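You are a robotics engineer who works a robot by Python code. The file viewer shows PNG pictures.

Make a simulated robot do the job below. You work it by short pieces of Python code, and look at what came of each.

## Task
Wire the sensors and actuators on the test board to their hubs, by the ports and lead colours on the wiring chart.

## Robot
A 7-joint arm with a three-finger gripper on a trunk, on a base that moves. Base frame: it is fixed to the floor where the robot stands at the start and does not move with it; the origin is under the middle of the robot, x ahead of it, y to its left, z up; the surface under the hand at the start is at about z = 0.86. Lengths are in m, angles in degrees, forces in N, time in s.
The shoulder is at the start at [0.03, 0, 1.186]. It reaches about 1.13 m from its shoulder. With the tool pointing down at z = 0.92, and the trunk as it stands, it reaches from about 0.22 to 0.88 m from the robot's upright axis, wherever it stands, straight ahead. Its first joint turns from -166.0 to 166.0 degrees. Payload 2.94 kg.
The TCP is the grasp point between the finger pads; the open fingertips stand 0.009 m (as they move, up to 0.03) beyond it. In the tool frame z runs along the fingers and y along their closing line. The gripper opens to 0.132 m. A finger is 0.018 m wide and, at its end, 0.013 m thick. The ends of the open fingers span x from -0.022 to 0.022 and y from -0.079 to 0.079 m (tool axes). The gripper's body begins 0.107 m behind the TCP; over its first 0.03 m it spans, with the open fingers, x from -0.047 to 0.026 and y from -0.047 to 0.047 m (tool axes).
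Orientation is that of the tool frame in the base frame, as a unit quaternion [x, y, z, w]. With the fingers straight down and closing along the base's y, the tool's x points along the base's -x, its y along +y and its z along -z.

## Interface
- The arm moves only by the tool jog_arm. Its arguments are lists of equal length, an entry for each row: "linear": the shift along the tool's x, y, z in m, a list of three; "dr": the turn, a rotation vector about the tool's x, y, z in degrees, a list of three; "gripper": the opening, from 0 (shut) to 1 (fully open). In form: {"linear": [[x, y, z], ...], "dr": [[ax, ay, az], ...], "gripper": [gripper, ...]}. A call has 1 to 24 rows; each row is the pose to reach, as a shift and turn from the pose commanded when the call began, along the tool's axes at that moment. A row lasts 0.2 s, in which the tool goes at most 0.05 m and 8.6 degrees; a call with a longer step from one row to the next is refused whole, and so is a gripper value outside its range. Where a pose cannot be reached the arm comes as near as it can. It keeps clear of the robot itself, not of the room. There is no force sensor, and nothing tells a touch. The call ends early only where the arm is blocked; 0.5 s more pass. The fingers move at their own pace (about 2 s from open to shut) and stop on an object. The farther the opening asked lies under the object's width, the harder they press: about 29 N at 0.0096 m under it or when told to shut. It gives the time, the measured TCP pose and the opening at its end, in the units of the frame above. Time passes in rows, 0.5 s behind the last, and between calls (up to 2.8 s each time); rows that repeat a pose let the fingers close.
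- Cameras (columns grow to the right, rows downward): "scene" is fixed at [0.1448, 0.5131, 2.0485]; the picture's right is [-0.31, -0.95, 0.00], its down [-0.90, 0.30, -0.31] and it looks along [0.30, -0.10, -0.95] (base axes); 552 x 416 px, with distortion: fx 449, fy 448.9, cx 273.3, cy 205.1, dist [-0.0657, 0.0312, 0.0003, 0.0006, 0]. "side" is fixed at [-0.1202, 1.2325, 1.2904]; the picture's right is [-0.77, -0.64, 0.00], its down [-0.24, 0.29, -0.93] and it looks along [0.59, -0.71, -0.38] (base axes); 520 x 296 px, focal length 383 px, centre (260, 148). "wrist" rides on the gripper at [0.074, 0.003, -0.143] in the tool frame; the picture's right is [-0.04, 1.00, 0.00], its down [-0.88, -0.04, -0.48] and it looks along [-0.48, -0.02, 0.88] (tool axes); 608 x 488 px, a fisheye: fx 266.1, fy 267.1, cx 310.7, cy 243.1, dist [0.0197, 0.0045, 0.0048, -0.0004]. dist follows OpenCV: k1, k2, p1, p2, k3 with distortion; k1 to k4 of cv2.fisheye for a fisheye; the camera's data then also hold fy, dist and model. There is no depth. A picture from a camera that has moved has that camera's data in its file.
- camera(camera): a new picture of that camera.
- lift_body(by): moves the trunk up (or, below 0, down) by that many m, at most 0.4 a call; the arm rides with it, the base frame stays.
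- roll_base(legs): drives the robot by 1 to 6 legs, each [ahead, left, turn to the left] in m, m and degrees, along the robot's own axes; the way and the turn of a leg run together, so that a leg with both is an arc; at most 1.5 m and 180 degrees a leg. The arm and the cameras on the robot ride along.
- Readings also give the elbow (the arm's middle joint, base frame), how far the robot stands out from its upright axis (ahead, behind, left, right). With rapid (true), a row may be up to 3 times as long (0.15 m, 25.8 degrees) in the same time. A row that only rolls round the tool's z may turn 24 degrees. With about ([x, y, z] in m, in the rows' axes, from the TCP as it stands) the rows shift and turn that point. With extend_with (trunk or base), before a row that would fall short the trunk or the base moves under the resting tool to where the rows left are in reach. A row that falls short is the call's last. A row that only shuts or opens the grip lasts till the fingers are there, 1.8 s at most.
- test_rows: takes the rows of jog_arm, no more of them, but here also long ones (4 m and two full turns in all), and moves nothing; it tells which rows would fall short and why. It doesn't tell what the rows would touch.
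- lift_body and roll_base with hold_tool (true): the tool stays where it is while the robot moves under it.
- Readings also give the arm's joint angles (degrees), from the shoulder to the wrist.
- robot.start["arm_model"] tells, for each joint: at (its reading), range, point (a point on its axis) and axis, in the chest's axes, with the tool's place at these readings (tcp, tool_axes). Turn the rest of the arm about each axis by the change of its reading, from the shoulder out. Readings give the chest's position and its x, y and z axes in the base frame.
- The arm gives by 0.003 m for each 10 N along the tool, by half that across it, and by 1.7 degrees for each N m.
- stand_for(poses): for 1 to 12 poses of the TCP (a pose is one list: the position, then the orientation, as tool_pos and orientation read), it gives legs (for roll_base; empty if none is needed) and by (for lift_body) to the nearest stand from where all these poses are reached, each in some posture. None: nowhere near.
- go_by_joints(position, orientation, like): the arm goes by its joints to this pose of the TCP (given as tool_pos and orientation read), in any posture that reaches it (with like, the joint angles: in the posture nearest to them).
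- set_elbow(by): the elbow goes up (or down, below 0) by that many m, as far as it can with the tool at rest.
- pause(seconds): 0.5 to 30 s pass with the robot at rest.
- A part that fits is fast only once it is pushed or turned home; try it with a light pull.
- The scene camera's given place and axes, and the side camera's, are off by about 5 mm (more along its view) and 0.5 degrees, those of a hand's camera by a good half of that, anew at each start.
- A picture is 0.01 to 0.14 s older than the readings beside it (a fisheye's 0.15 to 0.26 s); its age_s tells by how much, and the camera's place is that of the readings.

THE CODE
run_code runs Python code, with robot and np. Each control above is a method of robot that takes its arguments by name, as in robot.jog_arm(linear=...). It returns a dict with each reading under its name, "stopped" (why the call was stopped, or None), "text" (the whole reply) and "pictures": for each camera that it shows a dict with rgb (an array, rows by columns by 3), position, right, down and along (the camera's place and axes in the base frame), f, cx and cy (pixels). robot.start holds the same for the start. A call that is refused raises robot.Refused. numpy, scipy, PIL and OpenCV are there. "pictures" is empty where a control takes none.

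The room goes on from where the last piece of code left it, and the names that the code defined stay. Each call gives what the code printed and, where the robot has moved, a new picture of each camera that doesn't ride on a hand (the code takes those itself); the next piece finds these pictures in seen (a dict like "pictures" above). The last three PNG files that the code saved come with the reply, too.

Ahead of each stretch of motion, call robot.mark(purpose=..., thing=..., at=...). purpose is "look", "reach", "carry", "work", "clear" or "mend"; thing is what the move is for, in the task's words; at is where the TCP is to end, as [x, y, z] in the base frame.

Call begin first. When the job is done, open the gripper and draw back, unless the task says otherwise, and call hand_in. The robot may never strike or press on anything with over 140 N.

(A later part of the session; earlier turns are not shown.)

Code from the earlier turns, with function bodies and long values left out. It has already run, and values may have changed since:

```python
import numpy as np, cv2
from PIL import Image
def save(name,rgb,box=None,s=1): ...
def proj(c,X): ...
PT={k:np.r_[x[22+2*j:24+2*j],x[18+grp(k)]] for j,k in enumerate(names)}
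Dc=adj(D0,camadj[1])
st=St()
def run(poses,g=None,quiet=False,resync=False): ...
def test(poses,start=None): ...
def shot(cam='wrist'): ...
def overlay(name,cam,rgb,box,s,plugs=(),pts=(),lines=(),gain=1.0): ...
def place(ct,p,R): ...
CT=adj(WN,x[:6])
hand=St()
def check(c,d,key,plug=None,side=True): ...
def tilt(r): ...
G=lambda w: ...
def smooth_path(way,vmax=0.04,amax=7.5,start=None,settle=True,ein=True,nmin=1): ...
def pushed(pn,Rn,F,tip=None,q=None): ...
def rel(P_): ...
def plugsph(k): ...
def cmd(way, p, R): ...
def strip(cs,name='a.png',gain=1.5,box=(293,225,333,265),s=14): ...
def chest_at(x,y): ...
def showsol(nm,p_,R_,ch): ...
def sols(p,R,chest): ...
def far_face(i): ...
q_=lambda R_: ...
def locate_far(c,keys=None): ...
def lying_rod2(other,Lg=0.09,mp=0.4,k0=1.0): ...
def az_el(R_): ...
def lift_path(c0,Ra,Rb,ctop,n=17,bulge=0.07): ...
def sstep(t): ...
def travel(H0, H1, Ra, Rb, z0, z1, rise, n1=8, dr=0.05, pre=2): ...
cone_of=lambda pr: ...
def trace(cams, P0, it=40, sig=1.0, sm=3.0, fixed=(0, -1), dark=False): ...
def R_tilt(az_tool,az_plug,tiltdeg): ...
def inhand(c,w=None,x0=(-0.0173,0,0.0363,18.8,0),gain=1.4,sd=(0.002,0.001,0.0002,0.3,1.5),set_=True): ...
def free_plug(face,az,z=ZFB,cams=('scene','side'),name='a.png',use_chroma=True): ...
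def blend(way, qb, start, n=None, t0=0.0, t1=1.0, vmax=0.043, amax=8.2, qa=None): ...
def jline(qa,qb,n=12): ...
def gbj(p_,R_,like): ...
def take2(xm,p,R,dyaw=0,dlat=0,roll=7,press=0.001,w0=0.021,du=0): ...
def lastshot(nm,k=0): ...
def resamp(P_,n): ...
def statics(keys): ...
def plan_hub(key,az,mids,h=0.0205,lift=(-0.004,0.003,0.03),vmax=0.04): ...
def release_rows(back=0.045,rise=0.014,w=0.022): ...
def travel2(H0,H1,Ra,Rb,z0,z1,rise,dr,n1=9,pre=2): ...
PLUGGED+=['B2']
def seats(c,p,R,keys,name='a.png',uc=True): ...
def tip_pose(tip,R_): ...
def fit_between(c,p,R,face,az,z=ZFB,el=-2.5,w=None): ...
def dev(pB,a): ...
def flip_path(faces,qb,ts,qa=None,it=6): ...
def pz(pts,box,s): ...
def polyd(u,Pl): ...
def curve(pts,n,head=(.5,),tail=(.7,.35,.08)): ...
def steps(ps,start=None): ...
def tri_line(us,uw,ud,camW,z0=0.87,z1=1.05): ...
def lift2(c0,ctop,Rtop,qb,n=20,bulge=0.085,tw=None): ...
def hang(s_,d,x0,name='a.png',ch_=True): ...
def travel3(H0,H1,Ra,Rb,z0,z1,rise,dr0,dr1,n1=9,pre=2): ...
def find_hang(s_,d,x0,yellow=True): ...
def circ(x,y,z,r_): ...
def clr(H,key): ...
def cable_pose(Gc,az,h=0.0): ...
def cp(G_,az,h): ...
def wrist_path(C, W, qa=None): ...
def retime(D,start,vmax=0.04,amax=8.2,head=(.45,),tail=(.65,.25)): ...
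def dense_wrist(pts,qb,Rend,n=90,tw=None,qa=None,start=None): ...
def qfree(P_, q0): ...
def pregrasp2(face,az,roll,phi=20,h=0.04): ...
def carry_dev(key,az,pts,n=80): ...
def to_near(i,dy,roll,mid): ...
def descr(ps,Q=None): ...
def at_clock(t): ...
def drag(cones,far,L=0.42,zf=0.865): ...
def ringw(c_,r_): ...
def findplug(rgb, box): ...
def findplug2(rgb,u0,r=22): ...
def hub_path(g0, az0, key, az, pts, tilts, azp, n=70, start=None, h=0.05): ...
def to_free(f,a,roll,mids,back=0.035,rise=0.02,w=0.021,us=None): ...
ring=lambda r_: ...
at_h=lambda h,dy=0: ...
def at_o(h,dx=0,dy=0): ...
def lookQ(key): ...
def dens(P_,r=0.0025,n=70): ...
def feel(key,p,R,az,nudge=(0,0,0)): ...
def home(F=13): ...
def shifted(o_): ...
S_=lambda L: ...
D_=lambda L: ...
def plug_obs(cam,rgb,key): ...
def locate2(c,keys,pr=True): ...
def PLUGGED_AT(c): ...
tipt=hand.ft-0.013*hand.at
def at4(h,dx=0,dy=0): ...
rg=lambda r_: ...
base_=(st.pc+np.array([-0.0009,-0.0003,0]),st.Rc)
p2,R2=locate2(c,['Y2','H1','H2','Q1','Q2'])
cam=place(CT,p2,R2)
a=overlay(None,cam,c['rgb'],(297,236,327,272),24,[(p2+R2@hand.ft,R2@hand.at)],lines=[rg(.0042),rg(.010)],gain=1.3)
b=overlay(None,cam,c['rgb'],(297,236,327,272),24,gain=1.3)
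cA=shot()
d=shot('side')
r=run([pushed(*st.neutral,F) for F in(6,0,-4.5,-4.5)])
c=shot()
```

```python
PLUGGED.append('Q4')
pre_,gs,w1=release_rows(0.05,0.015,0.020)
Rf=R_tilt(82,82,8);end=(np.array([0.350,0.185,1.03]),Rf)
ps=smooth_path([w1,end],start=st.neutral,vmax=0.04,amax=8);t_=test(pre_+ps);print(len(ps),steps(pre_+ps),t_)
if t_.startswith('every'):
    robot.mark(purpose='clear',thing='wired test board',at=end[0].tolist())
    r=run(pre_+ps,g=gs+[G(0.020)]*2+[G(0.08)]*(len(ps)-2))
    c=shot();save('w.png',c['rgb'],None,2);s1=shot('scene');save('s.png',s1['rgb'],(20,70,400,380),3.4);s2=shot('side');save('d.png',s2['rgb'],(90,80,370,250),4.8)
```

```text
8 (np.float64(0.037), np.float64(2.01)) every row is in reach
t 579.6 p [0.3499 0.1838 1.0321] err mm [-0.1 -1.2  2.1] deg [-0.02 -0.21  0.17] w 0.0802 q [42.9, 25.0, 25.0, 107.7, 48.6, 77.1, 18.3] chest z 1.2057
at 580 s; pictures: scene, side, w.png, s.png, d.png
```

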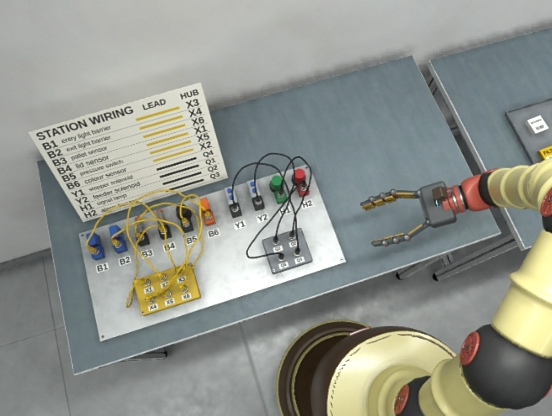

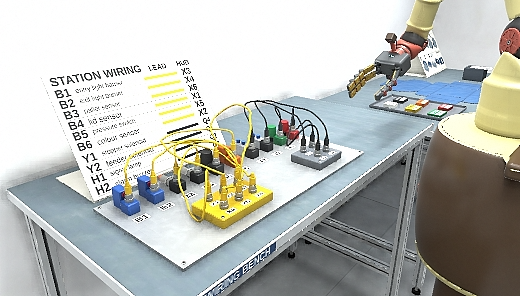

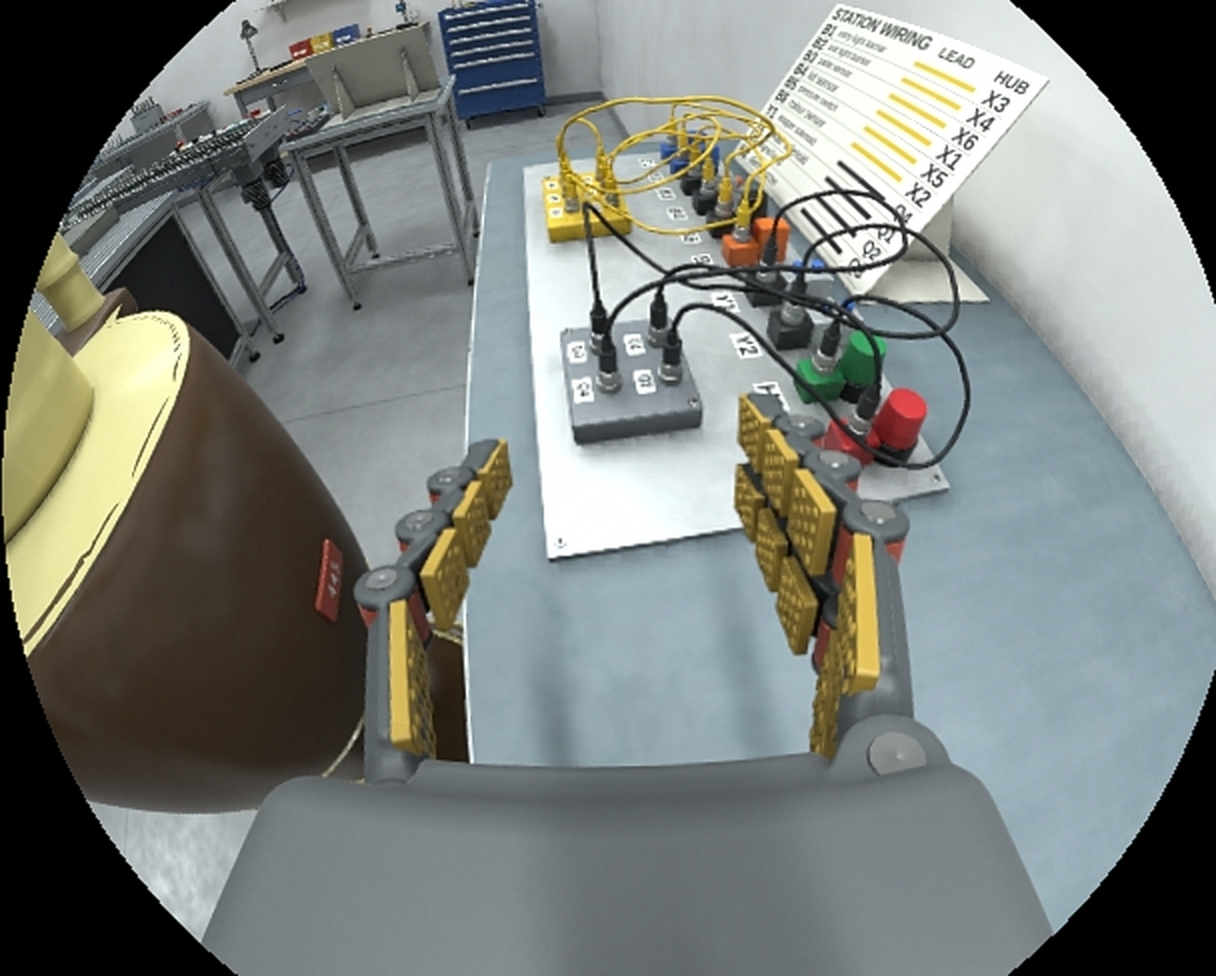

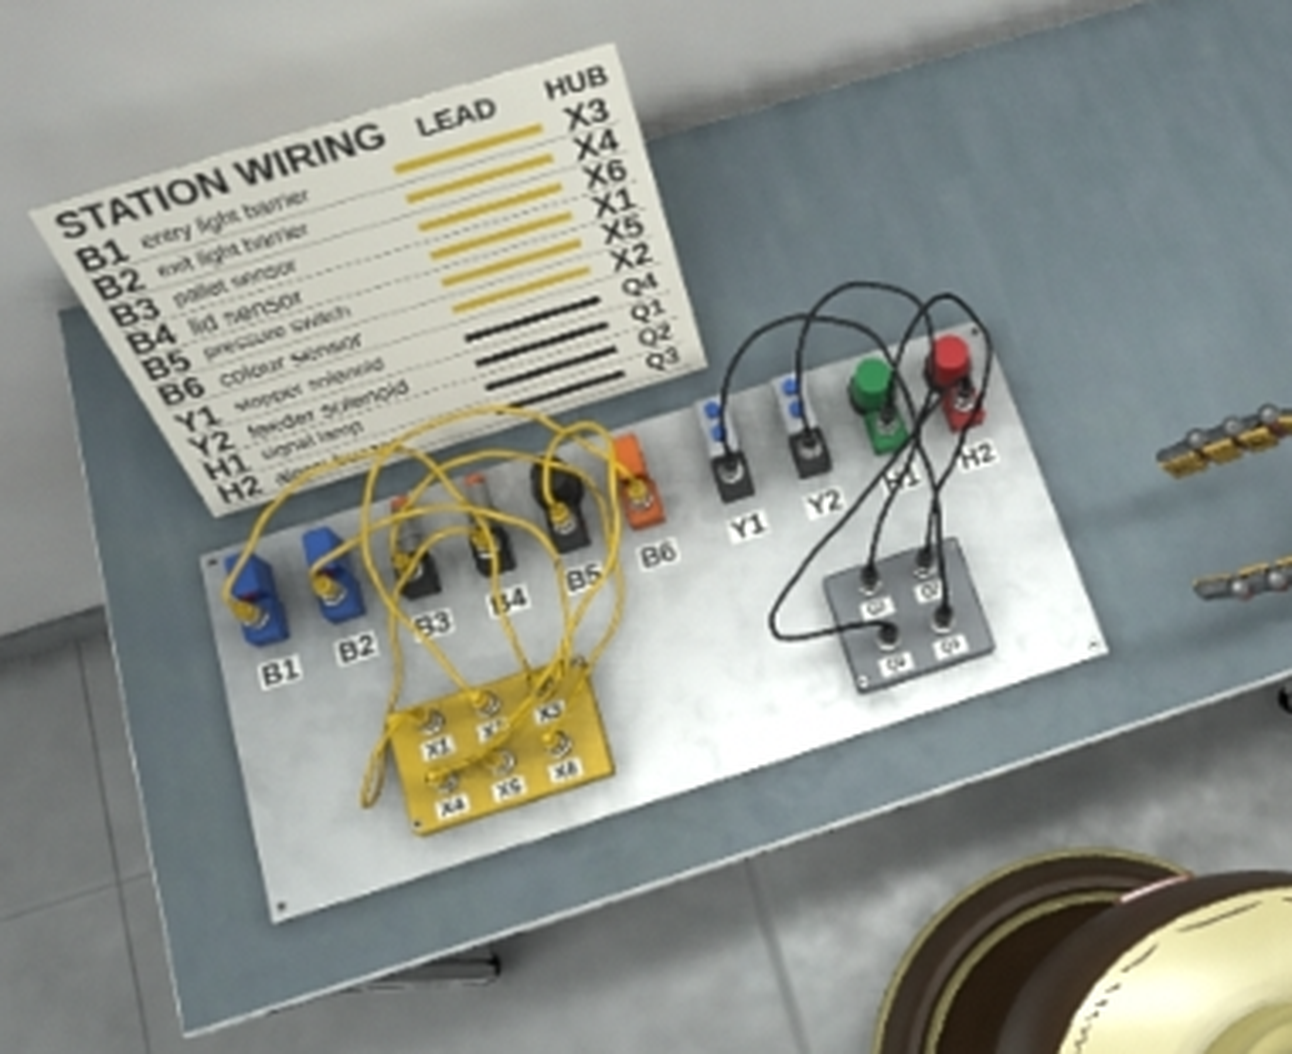

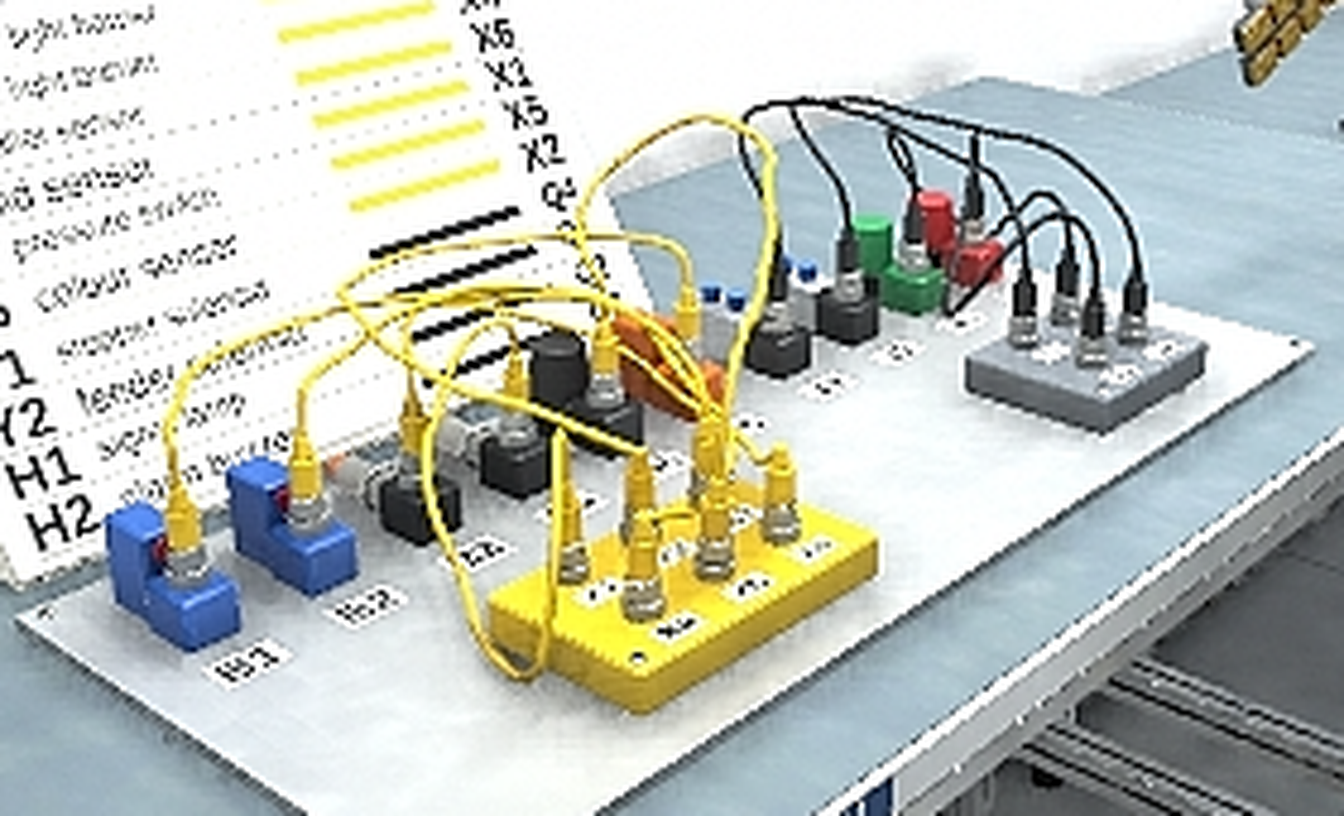

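```python
keys=['B1','B2','B3','B4','B5','B6','X1','X2','X3','X4','X5','X6','Y1','Y2','H1','H2','Q1','Q2','Q3','Q4']
up=np.array([0,0,1.]);tiles=[]
for k in keys:
    u=proj(Dc,PT[k]+[0,0,0.015])[0].round().astype(int);bx=(u[0]-7,u[1]-15,u[0]+8,u[1]+13)
    t_=overlay(None,Dc,s2['rgb'],bx,10,[(PT[k],up)]);cv2.putText(t_,k,(2,20),0,0.7,(255,0,0),2);tiles.append(t_)
Image.fromarray(np.vstack([np.hstack(tiles[:10]),np.hstack(tiles[10:])])).save('a.png')
s0=robot.start['pictures']['scene']['rgb'];Image.fromarray(np.hstack([s0,s1['rgb']]).astype(np.uint8)).resize((1656,624),Image.LANCZOS).save('b.png')
p2,R2=locate2(c,['Y2','H1','Q1','Q2','Q4','B6'],pr=False);seats(c,p2,R2,['Q1','Q2','Q3','Q4'],name='c.png')
```

```text
Q1 gap mm -0.48 rms 26.7
Q2 gap mm 0.33 rms 29.2
Q3 gap mm 0.13 rms 35.5
Q4 gap mm 0.65 rms 22.9
at 580 s; pictures: a.png, b.png, c.png
```

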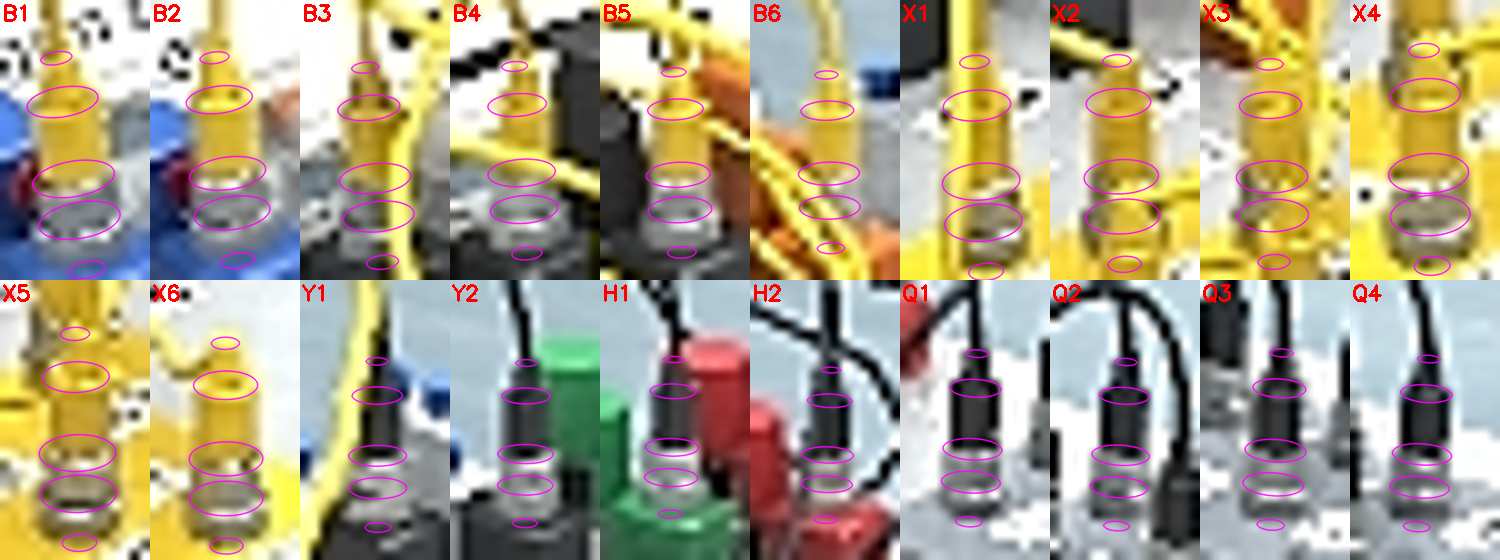

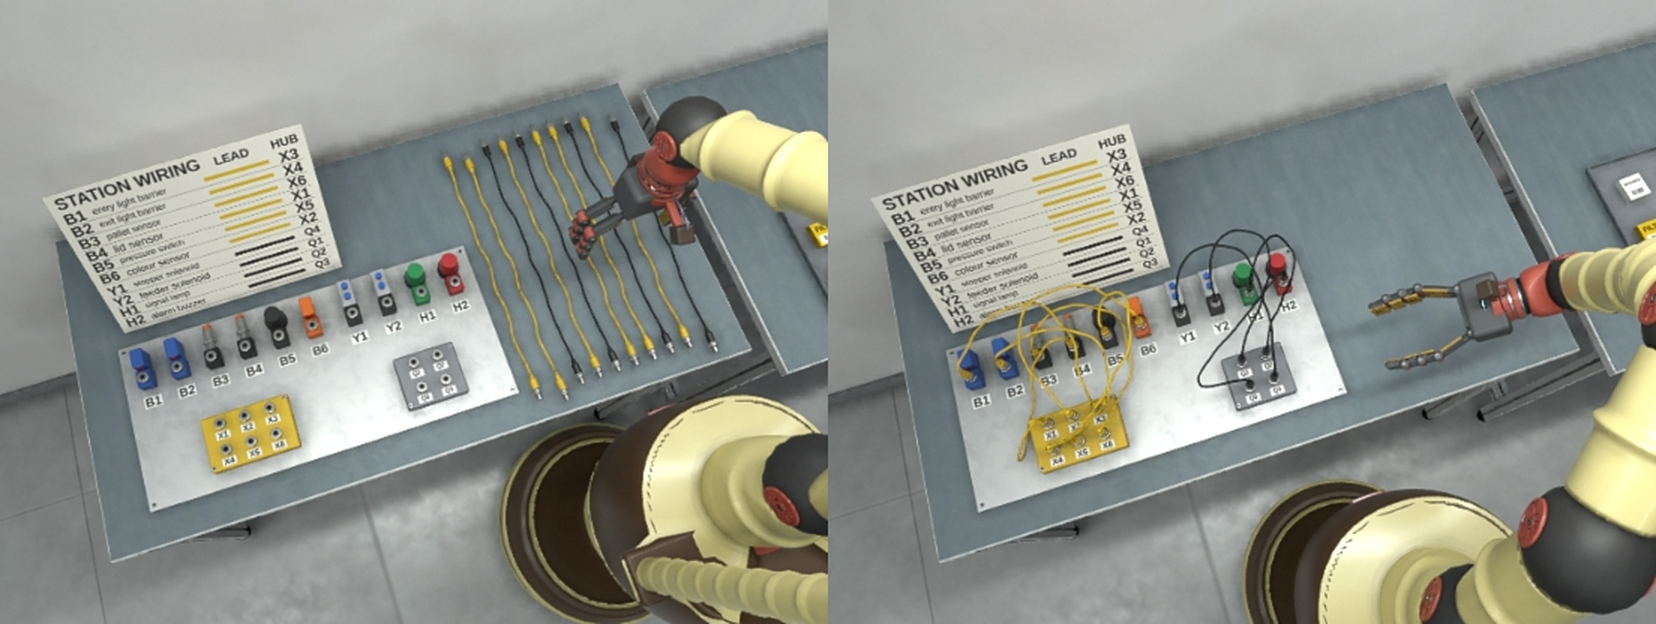

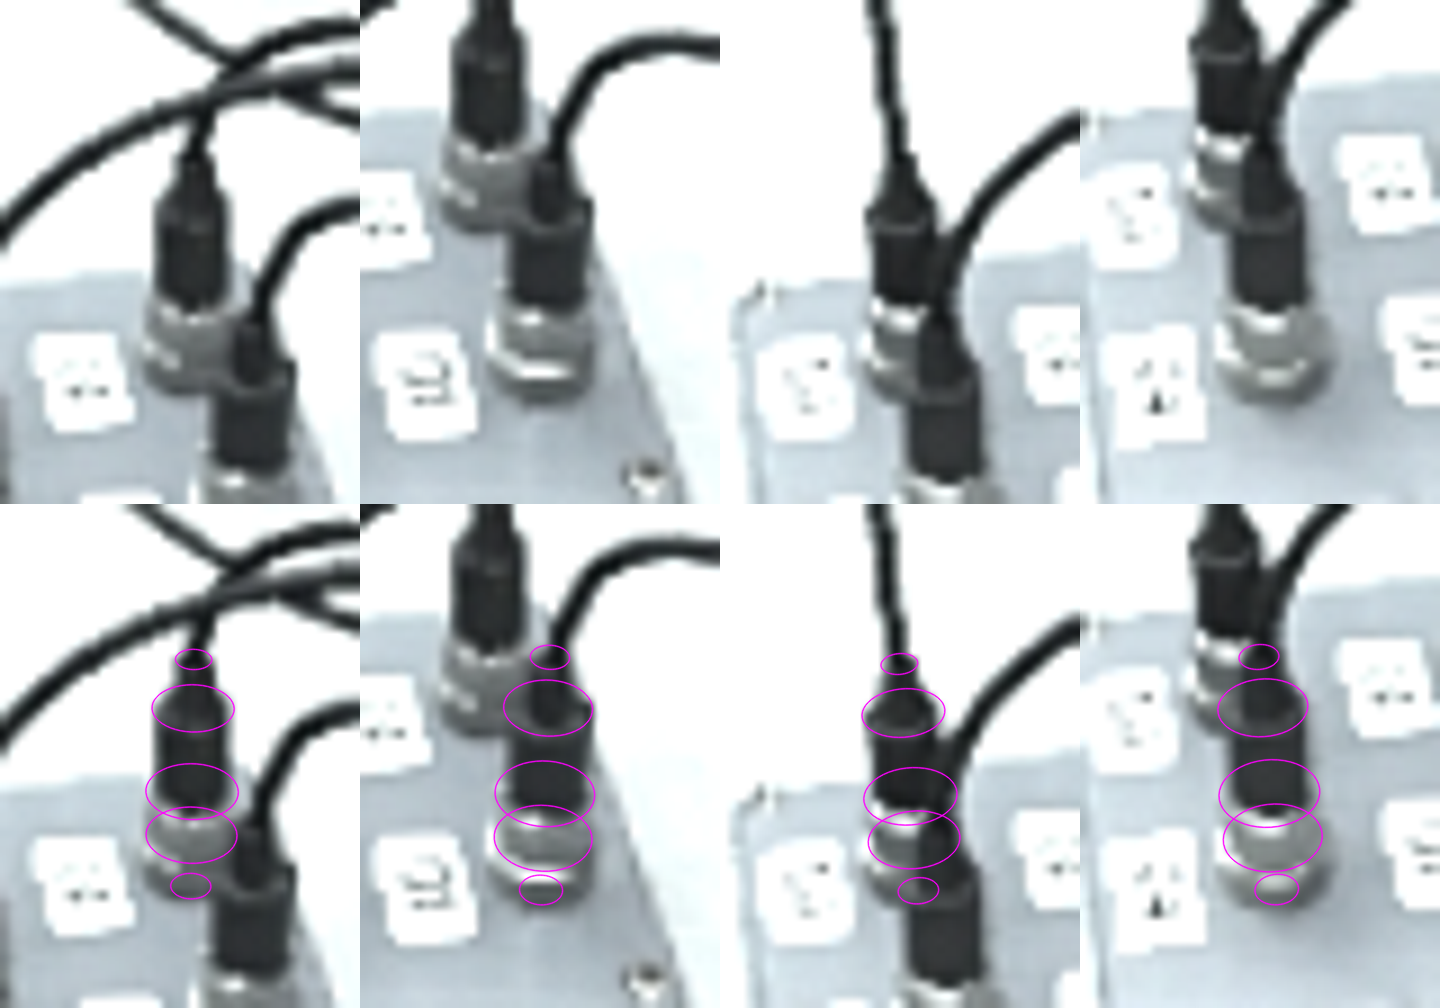

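Request:
hand_in()

```text
Handed in.
```

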